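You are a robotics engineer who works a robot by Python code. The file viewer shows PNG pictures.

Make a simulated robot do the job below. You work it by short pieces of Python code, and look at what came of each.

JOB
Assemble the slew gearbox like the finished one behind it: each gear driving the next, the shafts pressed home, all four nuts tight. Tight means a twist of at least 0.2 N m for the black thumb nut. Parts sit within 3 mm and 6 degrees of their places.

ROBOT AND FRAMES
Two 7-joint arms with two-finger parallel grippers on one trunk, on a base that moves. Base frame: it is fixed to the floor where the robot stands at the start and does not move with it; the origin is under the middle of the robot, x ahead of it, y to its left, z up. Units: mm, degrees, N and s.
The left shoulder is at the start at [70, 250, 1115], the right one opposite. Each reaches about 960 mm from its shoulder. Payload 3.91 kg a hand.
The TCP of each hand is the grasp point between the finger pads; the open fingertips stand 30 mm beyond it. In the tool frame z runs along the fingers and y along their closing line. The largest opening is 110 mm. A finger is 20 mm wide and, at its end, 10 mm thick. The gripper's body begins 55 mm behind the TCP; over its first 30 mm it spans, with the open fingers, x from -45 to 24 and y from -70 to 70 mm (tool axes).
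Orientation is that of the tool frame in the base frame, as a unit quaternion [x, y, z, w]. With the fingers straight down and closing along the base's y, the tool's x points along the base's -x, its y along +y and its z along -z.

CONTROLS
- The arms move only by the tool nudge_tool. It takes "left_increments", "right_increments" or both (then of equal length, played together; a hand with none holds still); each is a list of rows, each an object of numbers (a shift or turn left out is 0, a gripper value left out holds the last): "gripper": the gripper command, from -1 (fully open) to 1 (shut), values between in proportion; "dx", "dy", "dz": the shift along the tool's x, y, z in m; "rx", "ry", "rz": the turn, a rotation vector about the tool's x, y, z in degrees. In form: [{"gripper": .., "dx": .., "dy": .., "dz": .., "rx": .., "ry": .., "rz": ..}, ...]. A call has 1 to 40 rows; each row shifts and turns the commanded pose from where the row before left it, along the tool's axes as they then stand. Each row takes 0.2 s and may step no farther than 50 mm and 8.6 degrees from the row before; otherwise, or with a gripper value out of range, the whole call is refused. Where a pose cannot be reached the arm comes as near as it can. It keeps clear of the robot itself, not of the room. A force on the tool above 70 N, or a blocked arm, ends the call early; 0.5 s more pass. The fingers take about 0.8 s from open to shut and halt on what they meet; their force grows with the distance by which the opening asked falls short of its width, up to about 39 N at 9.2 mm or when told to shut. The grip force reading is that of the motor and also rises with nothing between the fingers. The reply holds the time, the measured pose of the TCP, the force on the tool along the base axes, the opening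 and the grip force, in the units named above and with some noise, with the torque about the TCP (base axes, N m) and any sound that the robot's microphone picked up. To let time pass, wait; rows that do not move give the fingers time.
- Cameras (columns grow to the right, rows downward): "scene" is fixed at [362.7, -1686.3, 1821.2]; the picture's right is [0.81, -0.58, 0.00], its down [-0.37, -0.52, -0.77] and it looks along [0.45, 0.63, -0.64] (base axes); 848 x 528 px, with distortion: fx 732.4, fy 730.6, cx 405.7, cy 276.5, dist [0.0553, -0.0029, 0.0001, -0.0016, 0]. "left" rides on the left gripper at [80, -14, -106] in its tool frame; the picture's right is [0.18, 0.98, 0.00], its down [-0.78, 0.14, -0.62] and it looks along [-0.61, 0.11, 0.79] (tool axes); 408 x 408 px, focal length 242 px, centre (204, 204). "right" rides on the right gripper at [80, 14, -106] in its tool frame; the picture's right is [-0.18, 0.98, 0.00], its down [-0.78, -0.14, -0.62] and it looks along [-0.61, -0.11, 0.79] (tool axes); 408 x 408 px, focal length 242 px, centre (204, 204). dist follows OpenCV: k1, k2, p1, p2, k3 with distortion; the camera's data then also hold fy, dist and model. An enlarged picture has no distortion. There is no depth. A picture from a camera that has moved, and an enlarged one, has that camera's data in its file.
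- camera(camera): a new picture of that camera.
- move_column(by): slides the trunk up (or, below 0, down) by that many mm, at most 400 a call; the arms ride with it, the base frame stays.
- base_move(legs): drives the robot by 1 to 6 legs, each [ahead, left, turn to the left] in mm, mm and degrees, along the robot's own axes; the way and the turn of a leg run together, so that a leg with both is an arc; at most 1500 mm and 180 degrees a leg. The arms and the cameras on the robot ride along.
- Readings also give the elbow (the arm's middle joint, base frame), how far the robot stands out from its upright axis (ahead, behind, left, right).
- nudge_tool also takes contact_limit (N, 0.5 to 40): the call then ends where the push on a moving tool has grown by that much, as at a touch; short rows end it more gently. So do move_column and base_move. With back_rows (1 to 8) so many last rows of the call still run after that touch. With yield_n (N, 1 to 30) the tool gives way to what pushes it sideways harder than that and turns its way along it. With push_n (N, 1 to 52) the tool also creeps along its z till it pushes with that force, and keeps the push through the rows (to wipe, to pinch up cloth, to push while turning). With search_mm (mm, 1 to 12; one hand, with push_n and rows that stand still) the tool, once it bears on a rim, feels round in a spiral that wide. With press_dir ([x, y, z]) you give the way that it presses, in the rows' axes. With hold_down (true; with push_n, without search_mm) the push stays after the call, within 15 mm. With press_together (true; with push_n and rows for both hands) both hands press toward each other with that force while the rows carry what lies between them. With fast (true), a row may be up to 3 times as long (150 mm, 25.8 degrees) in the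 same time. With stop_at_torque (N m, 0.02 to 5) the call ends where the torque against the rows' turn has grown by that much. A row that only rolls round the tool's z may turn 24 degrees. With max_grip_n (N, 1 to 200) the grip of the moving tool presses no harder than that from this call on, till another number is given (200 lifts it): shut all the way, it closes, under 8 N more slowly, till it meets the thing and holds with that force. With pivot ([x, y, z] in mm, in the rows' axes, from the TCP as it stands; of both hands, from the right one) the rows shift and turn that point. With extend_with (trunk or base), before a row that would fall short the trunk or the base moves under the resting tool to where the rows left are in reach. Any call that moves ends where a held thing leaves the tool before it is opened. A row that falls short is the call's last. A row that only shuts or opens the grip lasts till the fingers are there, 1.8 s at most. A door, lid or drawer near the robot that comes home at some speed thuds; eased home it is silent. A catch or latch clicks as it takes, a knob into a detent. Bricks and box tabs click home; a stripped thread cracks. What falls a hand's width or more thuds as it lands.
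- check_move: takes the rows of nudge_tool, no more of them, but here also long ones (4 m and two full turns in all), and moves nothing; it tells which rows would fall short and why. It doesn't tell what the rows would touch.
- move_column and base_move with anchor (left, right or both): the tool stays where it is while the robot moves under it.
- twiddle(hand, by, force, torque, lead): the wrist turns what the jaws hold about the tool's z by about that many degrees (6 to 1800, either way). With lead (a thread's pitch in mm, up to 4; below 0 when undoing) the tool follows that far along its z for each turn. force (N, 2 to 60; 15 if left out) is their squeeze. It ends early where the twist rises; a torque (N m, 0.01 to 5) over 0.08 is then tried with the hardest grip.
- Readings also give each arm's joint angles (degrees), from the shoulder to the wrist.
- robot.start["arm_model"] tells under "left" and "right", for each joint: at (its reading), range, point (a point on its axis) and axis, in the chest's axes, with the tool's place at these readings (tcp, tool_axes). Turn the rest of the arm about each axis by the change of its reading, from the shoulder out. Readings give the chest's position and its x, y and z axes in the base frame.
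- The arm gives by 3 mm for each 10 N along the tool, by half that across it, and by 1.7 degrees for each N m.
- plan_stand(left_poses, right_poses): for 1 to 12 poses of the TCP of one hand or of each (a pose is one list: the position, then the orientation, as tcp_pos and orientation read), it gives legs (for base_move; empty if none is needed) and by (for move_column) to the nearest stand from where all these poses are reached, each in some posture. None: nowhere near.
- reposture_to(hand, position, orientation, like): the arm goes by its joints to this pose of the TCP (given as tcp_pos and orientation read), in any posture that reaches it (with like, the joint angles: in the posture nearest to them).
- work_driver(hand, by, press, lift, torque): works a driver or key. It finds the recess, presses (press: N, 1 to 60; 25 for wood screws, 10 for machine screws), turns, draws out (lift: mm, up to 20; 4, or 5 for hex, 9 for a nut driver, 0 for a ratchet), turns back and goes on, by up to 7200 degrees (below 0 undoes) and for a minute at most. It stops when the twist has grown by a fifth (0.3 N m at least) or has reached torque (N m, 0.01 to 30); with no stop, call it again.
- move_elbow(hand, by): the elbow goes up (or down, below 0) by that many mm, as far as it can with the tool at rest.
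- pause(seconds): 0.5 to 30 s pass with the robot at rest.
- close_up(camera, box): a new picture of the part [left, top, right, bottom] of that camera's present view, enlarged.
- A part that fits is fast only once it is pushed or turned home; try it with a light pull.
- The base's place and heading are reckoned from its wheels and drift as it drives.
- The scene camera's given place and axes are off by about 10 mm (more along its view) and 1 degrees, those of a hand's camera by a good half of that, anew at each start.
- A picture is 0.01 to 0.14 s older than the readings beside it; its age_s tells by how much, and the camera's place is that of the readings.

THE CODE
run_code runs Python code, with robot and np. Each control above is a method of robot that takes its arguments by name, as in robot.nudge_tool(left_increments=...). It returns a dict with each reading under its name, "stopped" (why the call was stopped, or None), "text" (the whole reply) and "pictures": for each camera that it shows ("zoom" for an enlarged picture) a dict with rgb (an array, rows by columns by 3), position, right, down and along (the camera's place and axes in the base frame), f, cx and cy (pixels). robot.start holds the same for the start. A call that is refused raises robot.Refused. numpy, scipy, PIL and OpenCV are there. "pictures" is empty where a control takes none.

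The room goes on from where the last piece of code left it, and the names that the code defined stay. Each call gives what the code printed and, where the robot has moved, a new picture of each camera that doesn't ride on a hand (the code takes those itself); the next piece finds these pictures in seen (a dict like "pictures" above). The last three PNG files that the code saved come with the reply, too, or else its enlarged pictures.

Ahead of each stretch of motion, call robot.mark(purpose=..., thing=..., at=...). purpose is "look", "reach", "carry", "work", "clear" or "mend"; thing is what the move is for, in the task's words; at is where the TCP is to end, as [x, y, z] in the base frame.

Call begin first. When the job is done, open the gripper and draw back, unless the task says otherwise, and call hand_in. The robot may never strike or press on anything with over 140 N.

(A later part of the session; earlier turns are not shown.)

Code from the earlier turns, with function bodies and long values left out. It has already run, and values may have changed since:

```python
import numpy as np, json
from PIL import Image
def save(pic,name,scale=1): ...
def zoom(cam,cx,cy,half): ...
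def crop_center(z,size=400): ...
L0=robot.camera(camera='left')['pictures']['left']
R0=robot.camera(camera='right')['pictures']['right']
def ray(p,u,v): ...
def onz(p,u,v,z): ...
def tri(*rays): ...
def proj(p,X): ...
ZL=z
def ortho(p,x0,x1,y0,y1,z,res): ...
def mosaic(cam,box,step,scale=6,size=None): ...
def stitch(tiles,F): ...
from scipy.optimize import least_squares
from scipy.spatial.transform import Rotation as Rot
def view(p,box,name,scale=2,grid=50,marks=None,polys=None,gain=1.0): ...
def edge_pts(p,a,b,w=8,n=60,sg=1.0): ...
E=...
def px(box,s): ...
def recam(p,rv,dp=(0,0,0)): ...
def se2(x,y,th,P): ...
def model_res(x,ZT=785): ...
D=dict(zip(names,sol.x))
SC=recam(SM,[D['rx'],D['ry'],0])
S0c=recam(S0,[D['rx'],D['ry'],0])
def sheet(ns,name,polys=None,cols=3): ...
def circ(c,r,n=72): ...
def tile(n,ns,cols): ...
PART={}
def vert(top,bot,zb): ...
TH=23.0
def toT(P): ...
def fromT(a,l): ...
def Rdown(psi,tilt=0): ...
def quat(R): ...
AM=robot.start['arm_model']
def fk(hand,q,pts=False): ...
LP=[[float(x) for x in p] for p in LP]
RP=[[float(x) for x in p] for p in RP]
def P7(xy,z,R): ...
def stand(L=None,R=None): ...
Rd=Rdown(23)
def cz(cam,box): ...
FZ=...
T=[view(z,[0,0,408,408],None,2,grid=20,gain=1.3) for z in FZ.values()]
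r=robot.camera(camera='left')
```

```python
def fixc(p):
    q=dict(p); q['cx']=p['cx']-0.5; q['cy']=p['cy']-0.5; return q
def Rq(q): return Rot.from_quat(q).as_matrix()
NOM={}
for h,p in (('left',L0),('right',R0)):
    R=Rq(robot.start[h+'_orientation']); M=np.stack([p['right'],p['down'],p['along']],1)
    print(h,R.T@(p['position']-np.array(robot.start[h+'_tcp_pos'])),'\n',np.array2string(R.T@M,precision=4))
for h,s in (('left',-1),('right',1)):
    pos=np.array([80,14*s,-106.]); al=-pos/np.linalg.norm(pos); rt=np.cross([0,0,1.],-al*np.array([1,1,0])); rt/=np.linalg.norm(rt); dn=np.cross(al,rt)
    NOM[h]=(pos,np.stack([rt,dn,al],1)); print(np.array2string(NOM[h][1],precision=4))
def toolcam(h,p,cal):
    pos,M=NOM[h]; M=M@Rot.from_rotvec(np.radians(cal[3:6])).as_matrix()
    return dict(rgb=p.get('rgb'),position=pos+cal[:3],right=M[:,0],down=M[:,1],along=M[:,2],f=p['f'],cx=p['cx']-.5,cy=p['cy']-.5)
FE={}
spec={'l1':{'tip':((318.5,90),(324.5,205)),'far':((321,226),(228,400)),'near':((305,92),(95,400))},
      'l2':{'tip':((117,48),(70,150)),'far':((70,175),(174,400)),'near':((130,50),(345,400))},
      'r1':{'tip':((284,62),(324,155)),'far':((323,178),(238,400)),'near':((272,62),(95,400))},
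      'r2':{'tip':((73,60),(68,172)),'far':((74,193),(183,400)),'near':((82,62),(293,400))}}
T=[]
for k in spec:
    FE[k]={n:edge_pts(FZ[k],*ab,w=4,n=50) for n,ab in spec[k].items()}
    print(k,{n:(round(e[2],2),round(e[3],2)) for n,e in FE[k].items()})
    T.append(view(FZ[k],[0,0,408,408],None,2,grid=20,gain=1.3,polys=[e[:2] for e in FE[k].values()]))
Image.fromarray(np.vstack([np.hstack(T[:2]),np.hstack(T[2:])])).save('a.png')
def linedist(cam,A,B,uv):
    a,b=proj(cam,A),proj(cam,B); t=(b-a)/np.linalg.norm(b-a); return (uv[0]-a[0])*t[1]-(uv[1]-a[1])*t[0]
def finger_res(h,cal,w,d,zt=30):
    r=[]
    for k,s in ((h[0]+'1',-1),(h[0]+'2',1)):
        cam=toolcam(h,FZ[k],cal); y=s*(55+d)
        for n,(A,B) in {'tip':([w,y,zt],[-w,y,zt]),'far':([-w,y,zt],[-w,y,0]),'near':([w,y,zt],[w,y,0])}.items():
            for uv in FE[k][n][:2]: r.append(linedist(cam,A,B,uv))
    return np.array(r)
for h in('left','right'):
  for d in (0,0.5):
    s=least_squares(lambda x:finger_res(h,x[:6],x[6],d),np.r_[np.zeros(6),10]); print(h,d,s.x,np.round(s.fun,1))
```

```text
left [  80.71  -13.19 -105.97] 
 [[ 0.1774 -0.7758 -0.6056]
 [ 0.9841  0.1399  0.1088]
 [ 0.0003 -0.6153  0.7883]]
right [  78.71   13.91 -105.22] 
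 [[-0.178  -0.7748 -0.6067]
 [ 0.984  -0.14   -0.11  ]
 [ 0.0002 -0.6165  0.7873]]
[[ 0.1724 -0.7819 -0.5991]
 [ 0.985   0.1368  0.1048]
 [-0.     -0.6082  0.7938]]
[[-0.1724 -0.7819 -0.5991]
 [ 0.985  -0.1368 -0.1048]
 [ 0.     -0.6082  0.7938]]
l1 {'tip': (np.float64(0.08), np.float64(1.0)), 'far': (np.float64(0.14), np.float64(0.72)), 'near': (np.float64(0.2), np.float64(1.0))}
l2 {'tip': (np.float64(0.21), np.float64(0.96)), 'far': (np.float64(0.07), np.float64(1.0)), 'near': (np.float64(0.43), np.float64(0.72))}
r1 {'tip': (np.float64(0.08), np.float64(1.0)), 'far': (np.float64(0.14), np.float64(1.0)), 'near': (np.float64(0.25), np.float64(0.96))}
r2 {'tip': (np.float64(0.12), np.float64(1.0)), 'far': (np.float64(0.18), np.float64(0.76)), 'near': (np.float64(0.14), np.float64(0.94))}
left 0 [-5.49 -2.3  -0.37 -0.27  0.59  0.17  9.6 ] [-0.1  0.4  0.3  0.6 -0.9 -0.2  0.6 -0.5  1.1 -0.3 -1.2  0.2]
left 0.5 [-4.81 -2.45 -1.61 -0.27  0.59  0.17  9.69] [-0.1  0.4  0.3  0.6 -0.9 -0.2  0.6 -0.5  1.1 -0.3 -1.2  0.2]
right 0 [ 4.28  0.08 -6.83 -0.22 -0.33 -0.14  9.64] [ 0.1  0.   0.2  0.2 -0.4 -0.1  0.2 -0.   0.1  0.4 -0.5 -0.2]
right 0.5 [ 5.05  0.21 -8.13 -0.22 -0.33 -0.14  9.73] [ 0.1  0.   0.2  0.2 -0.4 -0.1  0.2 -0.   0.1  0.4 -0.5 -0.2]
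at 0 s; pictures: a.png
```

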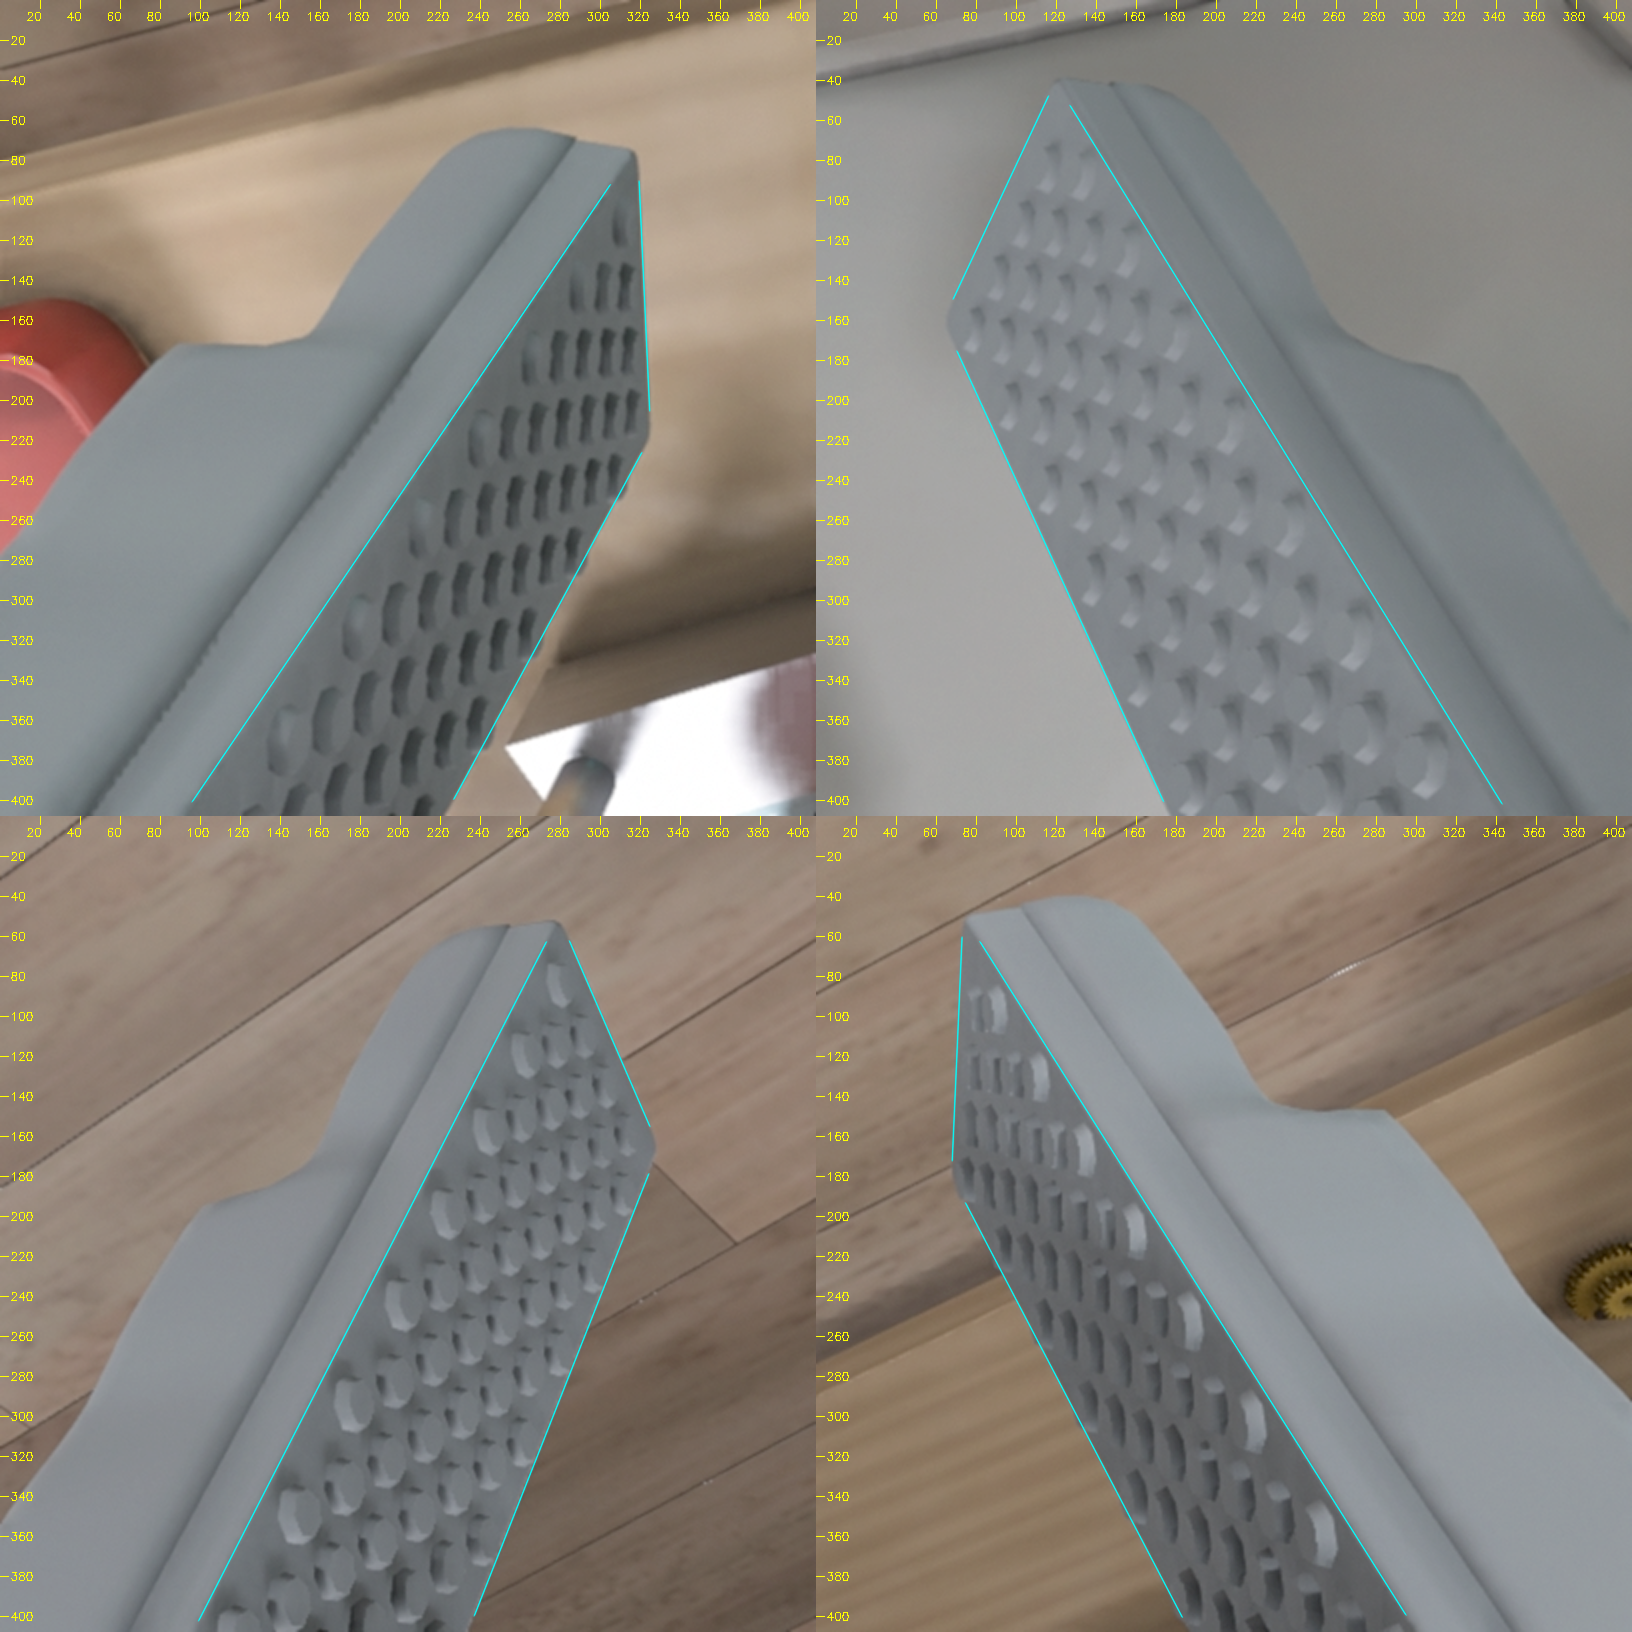

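```python
CAL={}
for h in('left','right'):
    CAL[h]=least_squares(lambda x:finger_res(h,x[:6],x[6],0.25),np.r_[np.zeros(6),10]).x[:6]
_A={h:(np.array(AM[h]['point']),np.array(AM[h]['axis'])/np.linalg.norm(AM[h]['axis'],axis=1)[:,None],np.array(AM[h]['at']),np.array(AM[h]['tcp']),Rot.from_matrix(np.array(AM[h]['tool_axes']).T).as_matrix(),np.array(AM[h]['range'])) for h in AM}
def rod(a,t):
    K=np.array([[0,-a[2],a[1]],[a[2],0,-a[0]],[-a[1],a[0],0]]); return np.eye(3)+np.sin(t)*K+(1-np.cos(t))*K@K
def fkj(h,q):
    pt,ax,at,tcp,TA,_=_A[h]; R=np.eye(3);t=np.zeros(3);P=[];A=[]
    for i in range(7):
        P.append(R@pt[i]+t);A.append(R@ax[i]); Ri=rod(ax[i],np.radians(q[i]-at[i])); t=t+R@(pt[i]-Ri@pt[i]); R=R@Ri
    p=R@tcp+t;P=np.array(P);A=np.array(A)
    return p,R@TA,P,np.vstack([np.cross(A,p-P).T,A.T*300])
def ik(h,p,R,q0,it=60,center=0.3):
    rg=_A[h][5]; q=np.array(q0,float); mid=rg.mean(1); hw=(rg[:,1]-rg[:,0])/2
    for k in range(it):
        pp,RR,P,J=fkj(h,q); e=np.r_[p-pp,300*Rot.from_matrix(R@RR.T).as_rotvec()]
        Jp=J.T@np.linalg.inv(J@J.T+30*np.eye(6)); dq=np.degrees(Jp@e)
        if k<it-10: dq+=(np.eye(7)-Jp@J)@(-center*40*((q-mid)/hw)**5)
        dq*=min(1,15/np.abs(dq).max()); q=np.clip(q+dq,rg[:,0],rg[:,1])
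    pp,RR,P,J=fkj(h,q); err=np.linalg.norm(np.r_[p-pp,300*Rot.from_matrix(R@RR.T).as_rotvec()])
    return q,err,np.minimum(q-rg[:,0],rg[:,1]-q).min(),P[3]
TP={n:toT(v) for n,v in PART.items()}; TP['hous']=toT([D['hx'],D['hy']]); TP['cover']=toT([D['cx'],D['cy']]); TP['sh1']=toT([817,-679]); TP['sh5']=toT([865,-791]); TP['postFR']=TP['hous']+[-40,-82];TP['postBL']=TP['hous']+[40,82]
def test(a,l,zc):
    print('---',a,l,zc)
    for h,lst in (('left',[('sh1',880,0),('sh5',880,0),('hous',900,0),('hous',900,90),('postFR',900,0),('green',825,0),('sp_a',825,30),('red',825,30),('n3',825,0),('n1',825,0),('motor',835,0),('white',825,0),('n2',825,0)]),
                  ('right',[('motor',835,0),('white',825,0),('n2',825,0),('sp_c',825,0),('sp_d',820,0),('yel',825,0),('blue',825,0),('hous',900,0),('hous',900,90),('hous',900,-88),('cover',830,0)])):
        for n,z,psi in lst:
            p=np.r_[TP[n]-[a,l],z-zc]; out=[]
            for q0 in ([70,30,-70,100,100,-90,60],[90,30,-70,100,-72,100,-100]):
                q,e,m,el=ik(h,p,Rdown(psi),q0); out.append(f"e{e:4.0f} m{m:3.0f} {np.round(q).astype(int)} elz{el[2]+zc:5.0f}")
            print(h[0],n,psi,' | '.join(out))
test(215,-1030,1215)
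```

```text
--- 215 -1030 1215
l sh1 0 e   0 m  4 [  70   30 -104  140   61  -89  113] elz 1088 | e   0 m  4 [  76   28 -110  140 -118   83  -64] elz 1122
l sh5 0 e   0 m 17 [  74    8 -105  127   67  -87  121] elz 1099 | e   0 m 17 [  81    6 -110  127 -110   79  -56] elz 1146
l hous 0 e   0 m  9 [ 64  66 -86 135  69 -84  70] elz 1136 | e   0 m  9 [  69   66  -91  135 -111   82 -109] elz 1149
l hous 90 e   0 m  9 [ 50  64 -70 135  67 -90 158] elz 1097 | e   0 m  9 [  68   66  -90  135 -111   82  -19] elz 1146
l postFR 0 e   0 m  4 [ 70  52 -95 140  66 -86  89] elz 1122 | e   0 m  4 [  74   52 -100  140 -114   84  -90] elz 1138
l green 0 e   0 m 32 [ 44  80 -72 112  72 -68  34] elz 1157 | e   0 m 26 [  53   81  -81  112 -107   67 -146] elz 1166
l sp_a 30 e   0 m 39 [ 59  60 -74  74  79 -76  43] elz 1111 | e   0 m 36 [  67   61  -86   74  -96   72 -136] elz 1134
l red 30 e   0 m 37 [ 65  47 -72  44  78 -78  26] elz 1098 | e   0 m 19 [  71   47  -86   44  -92   73 -153] elz 1122
l n3 0 e   0 m 35 [ 70  14 -82  50  74 -80  36] elz 1086 | e   0 m 29 [  76   15  -96   50  -95   74 -143] elz 1117
l n1 0 e   0 m  3 [ 50  49 -95 141  47 -89  93] elz 1037 | e   0 m  3 [  58   49 -103  141 -132   85  -83] elz 1063
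l motor 0 e   0 m 23 [  65    0 -104  115   62  -89  118] elz 1041 | e   0 m 20 [  73   -3 -110  115 -113   80  -58] elz 1095
l white 0 e   0 m 15 [  62   -8 -102  104   61  -89  115] elz 1028 | e   0 m 13 [  70  -10 -108  104 -112   81  -61] elz 1079
l n2 0 e   0 m  8 [  59  -15 -101   95   61  -91  113] elz 1019 | e   0 m  6 [  67  -17 -106   95 -112   83  -64] elz 1066
r motor 0 e   0 m  6 [  58   36 -101  138   50  -90  105] elz 1035 | e   0 m  6 [  66   34 -109  138 -128   85  -70] elz 1071
r white 0 e   0 m  4 [ 51  48 -95 140  47 -89  94] elz 1037 | e   0 m  4 [  58   47 -103  140 -132   85  -83] elz 1063
r n2 0 e   0 m  1 [ 43  60 -88 143  45 -85  84] elz 1058 | e   0 m  1 [  50   60  -96  143 -134   83  -93] elz 1075
r sp_c 0 e   0 m  2 [ 34  77 -78 142  48 -75  70] elz 1127 | e   0 m  2 [  39   77  -84  142 -132   74 -109] elz 1133
r sp_d 0 e   0 m 49 [ 37  92 -71  95  88 -56   4] elz 1216 | e  20 m  0 [  41   92  -74   95  -92   56 -172] elz 1215
r yel 0 e   0 m 23 [ 71   0 -81  36  72 -80  36] elz 1088 | e   0 m 23 [  75    0  -94   36  -95   75 -143] elz 1111
r blue 0 e   0 m 34 [ 68  30 -93 103  68 -81  75] elz 1082 | e   0 m 40 [  74   29 -101  103 -108   75 -103] elz 1117
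r hous 0 e   0 m  4 [ 75 -19 -96  80  77 -86 101] elz 1120 | e   0 m  3 [  80  -20 -100   80  -98   82  -78] elz 1147
r hous 90 e   0 m  4 [ 76 -19 -97  80  77 -86  11] elz 1123 | e   0 m  3 [  82  -20 -103   80  -96   79 -168] elz 1162
r hous -88 e   0 m  0 [  44  -23  -70   80   37 -113  172] elz  962 | e   0 m  3 [  80  -20 -100   80  -98   82   10] elz 1146
r cover 0 e   0 m 25 [ 66  43 -68  27  77 -78 -18] elz 1103 | e 132 m  0 [  70   44  -84   28  -90   75 -172] elz 1119
at 0 s; pictures: none, as the robot has not moved
```

```python
test(195,-935,1205)
```

```text
--- 195 -935 1205
l sh1 0 e   0 m 15 [  76   13 -104  129   69  -85  118] elz 1106 | e   0 m 15 [  82   12 -109  129 -109   79  -60] elz 1147
l sh5 0 e   0 m 19 [  76   -4 -102  112   73  -85  118] elz 1105 | e   0 m 17 [  82   -6 -106  112 -103   79  -60] elz 1145
l hous 0 e   0 m 13 [ 75  48 -95 131  72 -85  84] elz 1131 | e   0 m 13 [  79   48 -100  131 -107   82  -95] elz 1148
l hous 90 e   0 m  3 [ 56  47 -74 131  67 -98 169] elz 1049 | e   0 m 13 [  78   48  -99  131 -107   82   -5] elz 1145
l postFR 0 e   0 m 12 [  78   34 -100  132   71  -84  101] elz 1132 | e   0 m 12 [  82   33 -105  132 -107   81  -78] elz 1155
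l green 0 e   0 m 28 [ 52  70 -77 116  69 -75  47] elz 1115 | e   0 m 28 [  61   71  -87  116 -110   73 -132] elz 1133
l sp_a 30 e   0 m 37 [ 64  54 -78  79  77 -78  55] elz 1099 | e   0 m 42 [  71   55  -89   79  -98   73 -124] elz 1124
l red 30 e   0 m 36 [ 67  43 -76  53  78 -79  39] elz 1091 | e   0 m 31 [  73   44  -89   53  -93   74 -141] elz 1118
l n3 0 e   0 m 22 [ 72  -1 -80  32  72 -80  33] elz 1085 | e   0 m 22 [  76   -1  -94   32  -95   76 -146] elz 1105
l n1 0 e   0 m 11 [  62   30 -102  133   55  -89  106] elz 1036 | e   0 m 11 [  70   29 -109  133 -123   82  -70] elz 1075
l motor 0 e   0 m 11 [  65  -12 -101   99   66  -89  113] elz 1041 | e   0 m  9 [  72  -14 -106   99 -109   82  -64] elz 1085
l white 0 e   0 m  3 [ 61 -20 -98  86  63 -90 108] elz 1024 | e   0 m  2 [  68  -21 -104   86 -110   83  -69] elz 1065
l n2 0 e  56 m  0 [ 55 -23 -95  75  58 -93 103] elz 1001 | e  63 m  0 [  61  -23 -100   75 -115   88  -74] elz 1031
r motor 0 e   0 m  2 [ 52  56 -92 142  51 -87  88] elz 1058 | e   0 m  2 [  58   55  -99  142 -128   84  -90] elz 1076
r white 0 e   0 m  3 [ 44  67 -84 141  51 -82  76] elz 1082 | e   0 m  3 [  50   67  -90  141 -129   80 -102] elz 1095
r n2 0 e   0 m  4 [ 37  78 -77 140  52 -75  67] elz 1125 | e   0 m  3 [  43   78  -83  141 -128   74 -112] elz 1131
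r sp_c 0 e   0 m  9 [ 32  91 -73 135  59 -62  53] elz 1197 | e   0 m  9 [  35   91  -76  135 -121   62 -127] elz 1197
r sp_d 0 e   0 m 54 [ 40  88 -69  77  96 -61 -13] elz 1187 | e 111 m  0 [  46   88  -76   77  -84   61 -172] elz 1188
r yel 0 e   0 m 32 [ 71   9 -80  39  73 -80  30] elz 1084 | e   0 m 23 [  76    9  -94   39  -94   75 -149] elz 1109
r blue 0 e   0 m 35 [ 67  42 -90 105  70 -80  65] elz 1085 | e   0 m 39 [  74   41  -98  105 -107   75 -114] elz 1117
r hous 0 e   0 m 17 [ 80  -6 -99  96  80 -83 103] elz 1137 | e   0 m 16 [  85   -7 -103   96  -97   79  -76] elz 1166
r hous 90 e   0 m 17 [ 81  -6 -99  96  80 -83  13] elz 1141 | e   0 m  6 [  87   -7 -105   96  -94   76 -166] elz 1183
r hous -88 e  11 m  0 [  46  -10  -68   96   44 -115  172] elz  938 | e   0 m 16 [  84   -7 -103   96  -97   79   12] elz 1165
r cover 0 e  58 m 15 [ 70  43 -69  17  77 -79 -28] elz 1110 | e 226 m  0 [  73   36  -79    4  -91   76 -172] elz 1113
at 0 s; pictures: none, as the robot has not moved
```

```python
SA,SL,ZC=175,-935,1300
qr0=np.array(robot.start['right_joint angles'])
def simpath(h,q0,q1,off):
    p0=fkj(h,q0)[0];p1=fkj(h,q1)[0]
    for s in np.linspace(0,1,11):
        p,R,P,J=fkj(h,q0+(q1-q0)*s); d=(p1-p0)/np.linalg.norm(p1-p0); dev=np.linalg.norm(np.cross(p-p0,d))
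        print(round(s,1),'tcp',np.round(p+off),'dev',round(dev),'el',np.round(P[3]+off),'wr',np.round(P[5]+off),'z',np.round(R[:,2],1))
tgt=np.r_[TP['motor']-[SA,SL]+[30,0],960-ZC]
for q0 in ([50,50,-70,130,60,-90,60],[50,50,-90,130,-120,90,-100]):
    q,e,m,el=ik('right',tgt,Rdown(0),q0); print(q,e,m); simpath('right',qr0,q,np.array([SA,SL,ZC]))
```

```text
[ 61.35  54.88 -90.74 138.11  61.16 -86.26  84.29] 3.682673639501939e-13 5.892641954150491
0.0 tcp [  374. -1593.  1280.] dev 0 el [  592. -1294.  1459.] wr [  373. -1593.  1470.] z [ 0. -0. -1.]
0.1 tcp [  336. -1637.  1365.] dev 48 el [  595. -1319.  1429.] wr [  330. -1554.  1536.] z [ 0.  -0.4 -0.9]
0.2 tcp [  317. -1645.  1483.] dev 139 el [  595. -1343.  1399.] wr [  319. -1492.  1596.] z [-0.  -0.8 -0.6]
0.3 tcp [  339. -1603.  1610.] dev 266 el [  592. -1365.  1368.] wr [  341. -1415.  1637.] z [-0.  -1.  -0.1]
0.4 tcp [  413. -1512.  1706.] dev 404 el [  585. -1385.  1337.] wr [  389. -1333.  1647.] z [ 0.1 -0.9  0.3]
0.5 tcp [  529. -1389.  1733.] dev 518 el [  575. -1405.  1306.] wr [  451. -1256.  1622.] z [ 0.4 -0.7  0.6]
0.6 tcp [  654. -1263.  1665.] dev 568 el [  560. -1424.  1277.] wr [  511. -1193.  1562.] z [ 0.8 -0.4  0.5]
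0.7 tcp [  742. -1163.  1508.] dev 530 el [  541. -1443.  1248.] wr [  557. -1148.  1471.] z [ 1.  -0.1  0.2]
0.8 tcp [  754. -1108.  1299.] dev 403 el [  518. -1462.  1222.] wr [  575. -1124.  1362.] z [ 0.9  0.1 -0.3]
0.9 tcp [  671. -1102.  1097.] dev 212 el [  490. -1481.  1201.] wr [  561. -1121.  1250.] z [ 0.6  0.1 -0.8]
1.0 tcp [  512. -1134.   960.] dev 0 el [  458. -1499.  1184.] wr [  512. -1134.  1150.] z [-0.  0. -1.]
[  67.27   54.66  -97.28  138.13 -117.99   83.02  -93.96] 3.540312869801323e-13 5.870709021467434
0.0 tcp [  374. -1593.  1280.] dev 0 el [  592. -1294.  1459.] wr [  373. -1593.  1470.] z [ 0. -0. -1.]
0.1 tcp [  255. -1625.  1381.] dev 116 el [  594. -1319.  1433.] wr [  327. -1552.  1541.] z [-0.4 -0.4 -0.8]
0.2 tcp [  173. -1586.  1525.] dev 263 el [  593. -1342.  1406.] wr [  314. -1486.  1603.] z [-0.7 -0.5 -0.4]
0.3 tcp [  161. -1477.  1671.] dev 425 el [  590. -1364.  1379.] wr [  335. -1405.  1645.] z [-0.9 -0.4  0.1]
0.4 tcp [  230. -1323.  1769.] dev 570 el [  584. -1384.  1351.] wr [  382. -1319.  1656.] z [-0.8 -0.   0.6]
0.5 tcp [  360. -1160.  1779.] dev 658 el [  575. -1403.  1323.] wr [  444. -1240.  1629.] z [-0.4  0.4  0.8]
0.6 tcp [  507. -1029.  1686.] dev 660 el [  562. -1423.  1296.] wr [  506. -1177.  1567.] z [0.  0.8 0.6]
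0.7 tcp [ 620. -959. 1508.] dev 569 el [  545. -1442.  1269.] wr [  553. -1134.  1475.] z [0.4 0.9 0.2]
0.8 tcp [ 662. -962. 1291.] dev 402 el [  524. -1461.  1244.] wr [  573. -1114.  1364.] z [ 0.5  0.8 -0.4]
0.9 tcp [  619. -1029.  1092.] dev 197 el [  499. -1480.  1222.] wr [  559. -1115.  1251.] z [ 0.3  0.5 -0.8]
1.0 tcp [  512. -1134.   960.] dev 0 el [  469. -1498.  1204.] wr [  512. -1134.  1150.] z [ 0.  0. -1.]
at 0 s; pictures: none, as the robot has not moved
```

```python
def rel_row(p0,R0_,p1,R1,g=None):
    d=R0_.T@(np.array(p1)-np.array(p0))/1000; rv=Rot.from_matrix(R0_.T@R1).as_rotvec(degrees=True)
    row=dict(dx=float(d[0]),dy=float(d[1]),dz=float(d[2]),rx=float(rv[0]),ry=float(rv[1]),rz=float(rv[2]))
    if g is not None: row['gripper']=float(g)
    return row
p0=np.array(robot.start['right_tcp_pos']); Rr=Rdown(0)
def chk(h,p0,R0_,way):
    rows=[];p,R=p0,R0_
    for p1,R1 in way: rows.append(rel_row(p,R,p1,R1)); p,R=p1,R1
    r=robot.check_move(**{h+'_increments':rows}); return r
r=chk('right',p0,Rr,[([337,-230,1115-340],Rr)]); print(r)
r=chk('right',p0,Rr,[([450,-450,1115-250],Rr),([337,-230,1115-340],Rr),([413,174,1115-400],Rr)]); print(r['text'])
```

```text
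{'stopped': None, 'text': 'right hand would fall short: row 1 (row 1: joint 4 at its end (1 is at the shoulder); short by 263.0 mm and 0.0 degrees; another posture of the arm reaches the last pose; with extend_with the robot looks for a place from which the rows are in reach)', 'right hand would fall short': 'row 1 (row 1: joint 4 at its end (1 is at the shoulder); short by 263.0 mm and 0.0 degrees; another posture of the arm reaches the last pose; with extend_with the robot looks for a place from which the rows are in reach)', 'pictures': {}}
right hand would fall short: row 2, 3 (row 2: the arm would meet the other arm; short by 184.0 mm and 0.0 degrees; another posture of the arm reaches the last pose; with extend_with the robot looks for a place from which the rows are in reach)
at 0 s; pictures: scene
```

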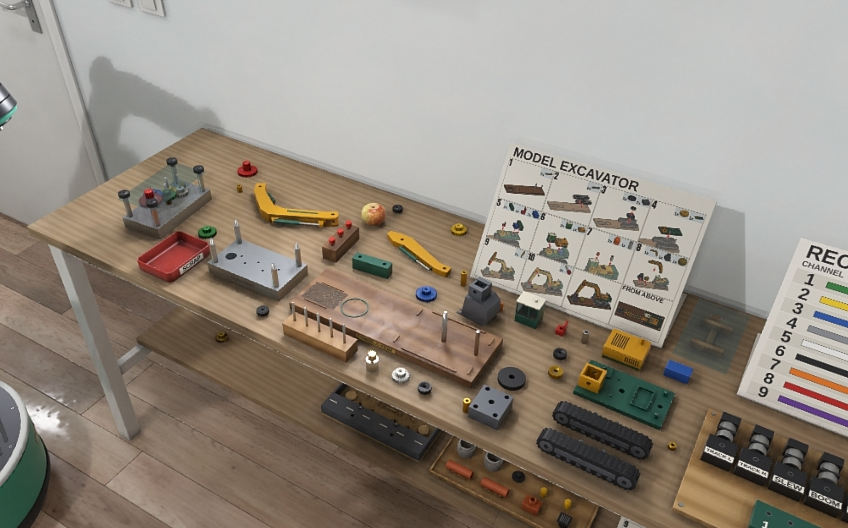

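```python
LOG=[]; ST={}
def upd(r):
    for k,v in r.items():
        if k not in('pictures','text'): ST[k]=v
    LOG.append({k:v for k,v in r.items() if k!='pictures'}); return r
upd(robot.start)
sh_hover=list(fromT(490,-944))+[1000]
robot.mark(purpose='reach',thing='shafts and motor of the slew gearbox',at=[float(x) for x in sh_hover])
r=upd(robot.move_column(by=185)); print(r['text'])
tgt=np.array([345,-340,990.])
q,e,m,el=ik('right',tgt-[0,0,1300],Rdown(0),[50,50,-90,130,-120,90,-100]); print(q,e,m)
try:
    r=upd(robot.reposture_to(hand='right',position=tgt.tolist(),orientation=quat(Rdown(0)),like=q.tolist())); print(r['text'])
except robot.Refused as ex: print('refused',ex)
```

```text
t: 2.8
left_tcp_pos: [420.3, -66.2, 1325.4]
left_orientation: [0.0, 1.0, 0.001, -0.001]
left_force: [-0.8, 0.6, 0.0]
left_torque: [-0.03, -0.01, 0.01]
left_finger_gap: 110.1
left_gripper_force: 0.1
left_joint angles: [102.7, 7.3, -69.3, 102.2, -72.1, 108.6, -79.8]
left_elbow: [459.7, 280.9, 1393.9]
right_tcp_pos: [208.6, -662.0, 1274.5]
right_orientation: [0.0, 1.0, 0.001, -0.001]
right_force: [0.2, 0.5, -0.2]
right_torque: [0.0, 0.04, 0.03]
right_finger_gap: 109.9
right_gripper_force: 0.1
right_joint angles: [113.2, 13.2, 74.0, 112.4, -114.7, -90.6, -129.0]
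right_elbow: [423.6, -359.4, 1452.8]
trunk travel left (down, up): [-735.0, 205.0]
robot x, y, heading: [-1.3, -2.9, -0.1]
stands out: [533.0, 290.0, 349.0, 731.0]
chest position: [5.1, -2.6, 1299.3]
chest axes: [[1.0, 0.0, -0.0039], [0.0, 1.0, 0.0016], [0.0039, -0.0016, 1.0]]
[  56.29   80.32  -79.28  137.51 -110.37   79.09 -121.38] 2.676279958234707e-13 6.485734789801228
t: 13.6
left_tcp_pos: [419.1, -66.8, 1325.6]
left_orientation: [0.0, 1.0, 0.001, -0.001]
left_force: [0.1, -0.2, -0.3]
left_torque: [-0.01, -0.01, -0.01]
left_finger_gap: 110.1
left_gripper_force: 0.1
left_joint angles: [102.9, 7.2, -69.1, 102.0, -71.9, 108.7, -79.9]
left_elbow: [460.1, 283.2, 1392.0]
right_tcp_pos: [346.0, -339.8, 989.8]
right_orientation: [0.0, 1.0, 0.001, -0.001]
right_force: [-0.7, 0.4, 0.2]
right_torque: [-0.06, -0.01, 0.0]
right_finger_gap: 109.9
right_gripper_force: 0.1
right_joint angles: [56.4, 80.6, -78.5, 138.9, -110.1, 80.0, -120.4]
right_elbow: [145.1, -641.8, 1252.4]
trunk travel left (down, up): [-735.0, 205.0]
robot x, y, heading: [-1.3, -2.9, -0.1]
stands out: [532.0, 290.0, 349.0, 717.0]
chest position: [3.7, -2.2, 1296.9]
chest axes: [[1.0, 0.0, -0.0031], [0.0, 1.0, 0.0017], [0.0031, -0.0017, 1.0]]
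at 14 s; pictures: scene
```

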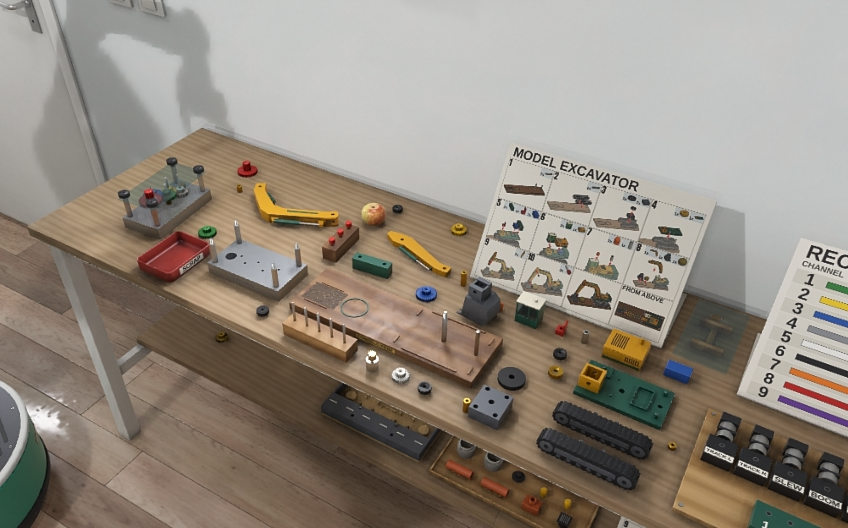

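```python
L1=robot.camera(camera='left')['pictures']['left']; R1=robot.camera(camera='right')['pictures']['right']
for h,p in (('left',L1),('right',R1)):
    R=Rq(ST[h+'_orientation']); M=np.stack([p['right'],p['down'],p['along']],1)
    print(h,p['position'],R.T@(p['position']-np.array(ST[h+'_tcp_pos'])),'\n',np.array2string(R.T@M,precision=4),np.array2string(M,precision=5))
for i in range(2):
    p=robot.camera(camera='right')['pictures']['right']; print(p['position'],np.array2string(p['along'],precision=5))
Image.fromarray(np.hstack([view(L1,[0,0,408,408],None,2),view(R1,[0,0,408,408],None,2)])).save('a.png')
```

```text
left [ 339.3  -81.3 1432.2] [  80.01  -14.29 -106.47] 
 [[ 0.1769 -0.775  -0.6069]
 [ 0.9842  0.1394  0.1087]
 [ 0.0004 -0.6165  0.7874]] [[-0.1769  0.7762  0.6053]
 [ 0.9842  0.1382  0.1103]
 [ 0.0019  0.6152 -0.7884]]
right [ 266.7 -326.1 1096.4] [  79.51   13.91 -106.41] 
 [[-0.1758 -0.7762 -0.6056]
 [ 0.9844 -0.1388 -0.108 ]
 [-0.0002 -0.615   0.7885]] [[ 0.1758  0.7774  0.604 ]
 [ 0.9844 -0.14   -0.1064]
 [ 0.0018  0.6132 -0.7899]]
[ 266.7 -326.1 1096.4] [ 0.604  -0.1064 -0.7899]
[ 266.7 -326.1 1096.4] [ 0.604  -0.1064 -0.7899]
at 14 s; pictures: a.png
```

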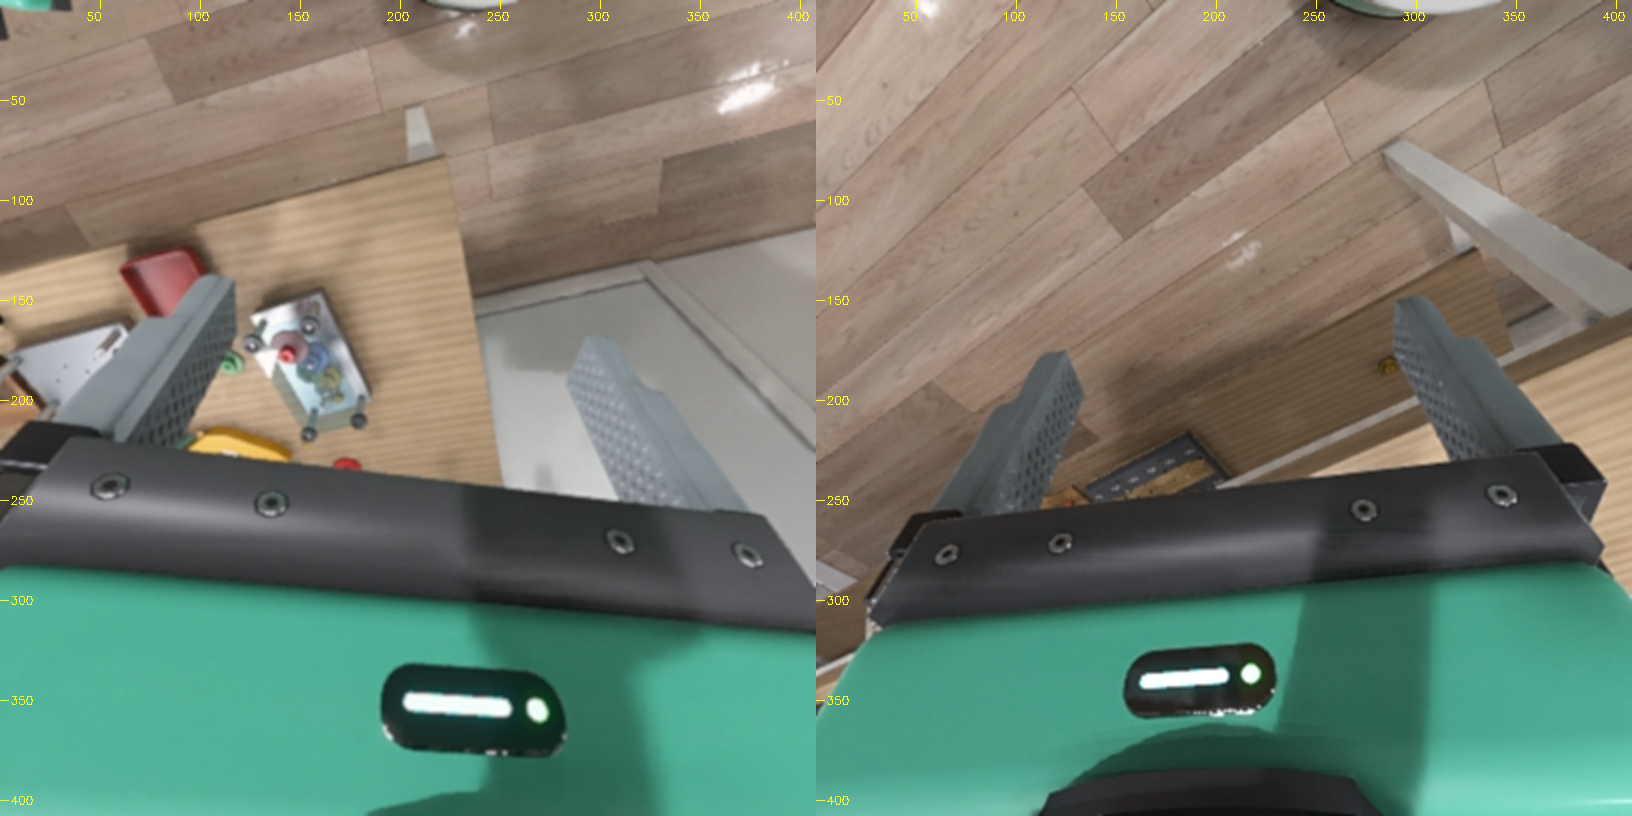

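```python
Za=cz('left',[112,140,196,224]); Zb=cz('left',[0,150,70,220])
Image.fromarray(np.hstack([view(Za,[0,0,408,408],None,2.2,grid=20),view(Zb,[0,0,408,408],None,2.2,grid=20)])).save('a.png')
```

```text
at 14 s; pictures: a.png
```

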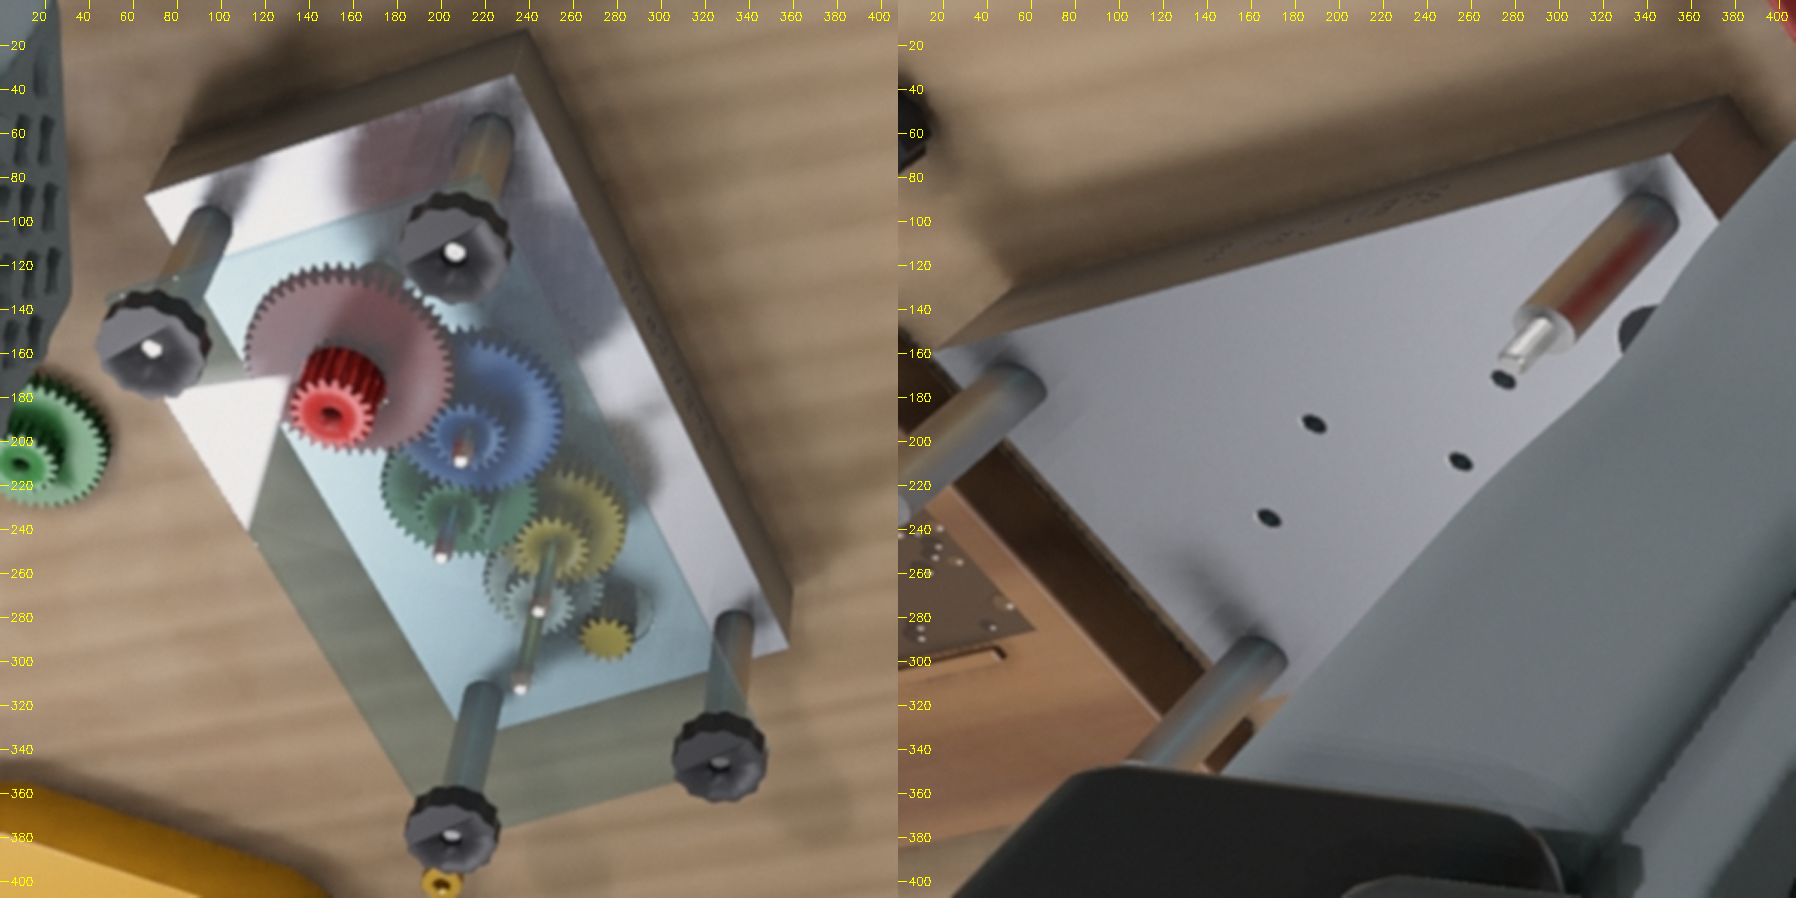

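```python
def nomM(s,az=10.2,t=38.0):
    az=np.radians(az);t=np.radians(t); al=np.array([-np.sin(t)*np.cos(az),-s*np.sin(t)*np.sin(az),np.cos(t)]); rt=np.array([-s*np.sin(az),np.cos(az),0]); return np.stack([rt,np.cross(al,rt),al],1)
NOM={'left':(np.array([79.7,-14.2,-106.2]),nomM(-1)),'right':(np.array([79.7,14.2,-106.2]),nomM(1))}
print(np.array2string(NOM['left'][1],precision=4))
for h in('left','right'):
    CAL[h]=least_squares(lambda x:finger_res(h,x[:6],x[6],0.25),np.r_[np.zeros(6),10]).x[:6]; print(CAL[h])
def toolpose(h,p):
    M=np.stack([p['right'],p['down'],p['along']],1); U,_,Vt=np.linalg.svd(M); R=(U@Vt)@NOM[h][1].T
    return np.array(p['position'])-R@NOM[h][0],R
def handcam(h,p,cal=None):
    cal=CAL[h] if cal is None else cal
    t,R=toolpose(h,p); c=toolcam(h,p,cal)
    for k in('right','down','along'): c[k]=R@c[k]
    c['position']=t+R@c['position']; return c
zt=785+D['H']; hp=(D['hx'],D['hy'],D['hth']); mp=(D['mx'],D['my'],D['mth'])
HOL={n:np.array([D[n+'u'],D[n+'v']]) for n in ['m0','h1','h2','h3','h4','h5']}
za=px([0,0],2.2); zb=lambda x,y:za(x-898,y); zl=px([0,0],2)
obs=[(Za,za(514,74),se2(*mp,(D['L'],-D['W'],zt))[0]),(Za,za(145,197),se2(*mp,(D['L'],D['W'],zt))[0]),(Za,za(788,647),se2(*mp,(-D['L'],-D['W'],zt))[0]),
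     (Za,za(331,414),se2(*mp,(*HOL['h5'],zt+D['hr']))[0]),(Za,za(20,464),np.r_[PART['green'][:2],802]),(Za,za(441,884),np.r_[PART['sp_a'][:2],802.5]),
     (Zb,zb(1504,379),se2(*hp,(*HOL['h2'],zt))[0]),(Zb,zb(1461,462),se2(*hp,(*HOL['h3'],zt))[0]),(Zb,zb(1314,424),se2(*hp,(*HOL['h4'],zt))[0]),(Zb,zb(1269,518),se2(*hp,(*HOL['h5'],zt))[0]),(Zb,zb(1671,153),se2(*hp,(-D['L'],-D['W'],zt))[0]),
     (ZL,zl(533,272),se2(*mp,(D['L'],-D['W'],zt))[0]),(ZL,zl(237,361),se2(*mp,(D['L'],D['W'],zt))[0])]
C0=np.array([850,-500,785.])
def sim(x,P):
    P=np.asarray(P,float); return (x[4]*(P-C0))@Rot.from_euler('z',x[3],degrees=True).as_matrix().T+C0+x[:3]
s=least_squares(lambda x:np.concatenate([proj(handcam('left',p),sim(x,P))-uv for p,uv,P in obs]),[0,0,0,0,1]); print(np.array2string(s.x,precision=4),np.round(s.fun,1))
SIM0=s.x
print('cam moves to',sim(SIM0,SC['position']),SC['position'])
tg=sim(SIM0,np.r_[fromT(175,-935),785]); th=TH+SIM0[3]; print(tg,th)
dxy=tg[:2]-np.array(ST['robot x, y, heading'][:2]); dth=th-ST['robot x, y, heading'][2]; a=np.radians(dth/2+ST['robot x, y, heading'][2])
leg=np.array([[np.cos(a),np.sin(a)],[-np.sin(a),np.cos(a)]])@dxy/np.sinc(dth/360); print(leg,dth)
```

```text
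[[ 0.1771 -0.7756 -0.6059]
 [ 0.9842  0.1395  0.109 ]
 [ 0.     -0.6157  0.788 ]]
[-4.85 -2.17 -0.79  0.27  0.42  0.39]
[ 4.96 -0.05 -7.28  0.32 -0.16 -0.35]
[-17.4462 -12.1464   2.4231   0.4322   1.0054] [ 0.5 -0.3  0.9 -0.9  0.8  0.2  1.   0.5 -1.7  0.5 -1.2  0.9  0.5  0.1  0.1 -0.2  0.7 -0.1 -0.2  0.   0.1  0.2 -1.1 -0.5 -1.  -0.4]
cam moves to [  351.61 -1708.57  1829.26] [  362.7 -1686.3  1821.2]
[ 509.44 -808.48  787.42] 23.43222548135934
[ 339.68 -898.51] 23.53222548135934
at 14 s; pictures: none, as the robot has not moved
```

```python
robot.mark(purpose='reach',thing='shafts of the slew gearbox',at=[920.,-703.,1325.])
r=upd(robot.base_move(legs=[[float(leg[0]),float(leg[1]),float(dth)]])); print(r['text'])
L2=robot.camera(camera='left')['pictures']['left']; R2=robot.camera(camera='right')['pictures']['right']
Image.fromarray(np.hstack([view(L2,[0,0,408,408],None,2),view(R2,[0,0,408,408],None,2)])).save('a.png')
```

```text
t: 18.7
left_tcp_pos: [921.3, -701.4, 1325.7]
left_orientation: [-0.201, 0.98, -0.001, -0.001]
left_force: [0.3, 0.4, 0.8]
left_torque: [0.0, -0.01, 0.04]
left_finger_gap: 110.1
left_gripper_force: 0.1
left_joint angles: [102.9, 7.3, -69.0, 102.1, -71.9, 108.7, -79.9]
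left_elbow: [821.6, -365.2, 1392.7]
right_tcp_pos: [960.8, -980.2, 990.9]
right_orientation: [-0.2, 0.98, 0.0, -0.001]
right_force: [-0.9, -1.0, -0.3]
right_torque: [0.01, 0.01, -0.01]
right_finger_gap: 109.9
right_gripper_force: 0.0
right_joint angles: [56.4, 80.6, -78.5, 139.0, -110.2, 80.0, -120.4]
right_elbow: [893.9, -1338.0, 1253.1]
trunk travel left (down, up): [-732.0, 208.0]
robot x, y, heading: [512.7, -805.1, 22.8]
stands out: [531.0, 290.0, 350.0, 715.0]
chest position: [514.6, -804.9, 1296.2]
chest axes: [[0.9205, 0.3908, -0.0026], [-0.3908, 0.9205, 0.0008], [0.0027, 0.0003, 1.0]]
at 19 s; pictures: scene, a.png
```

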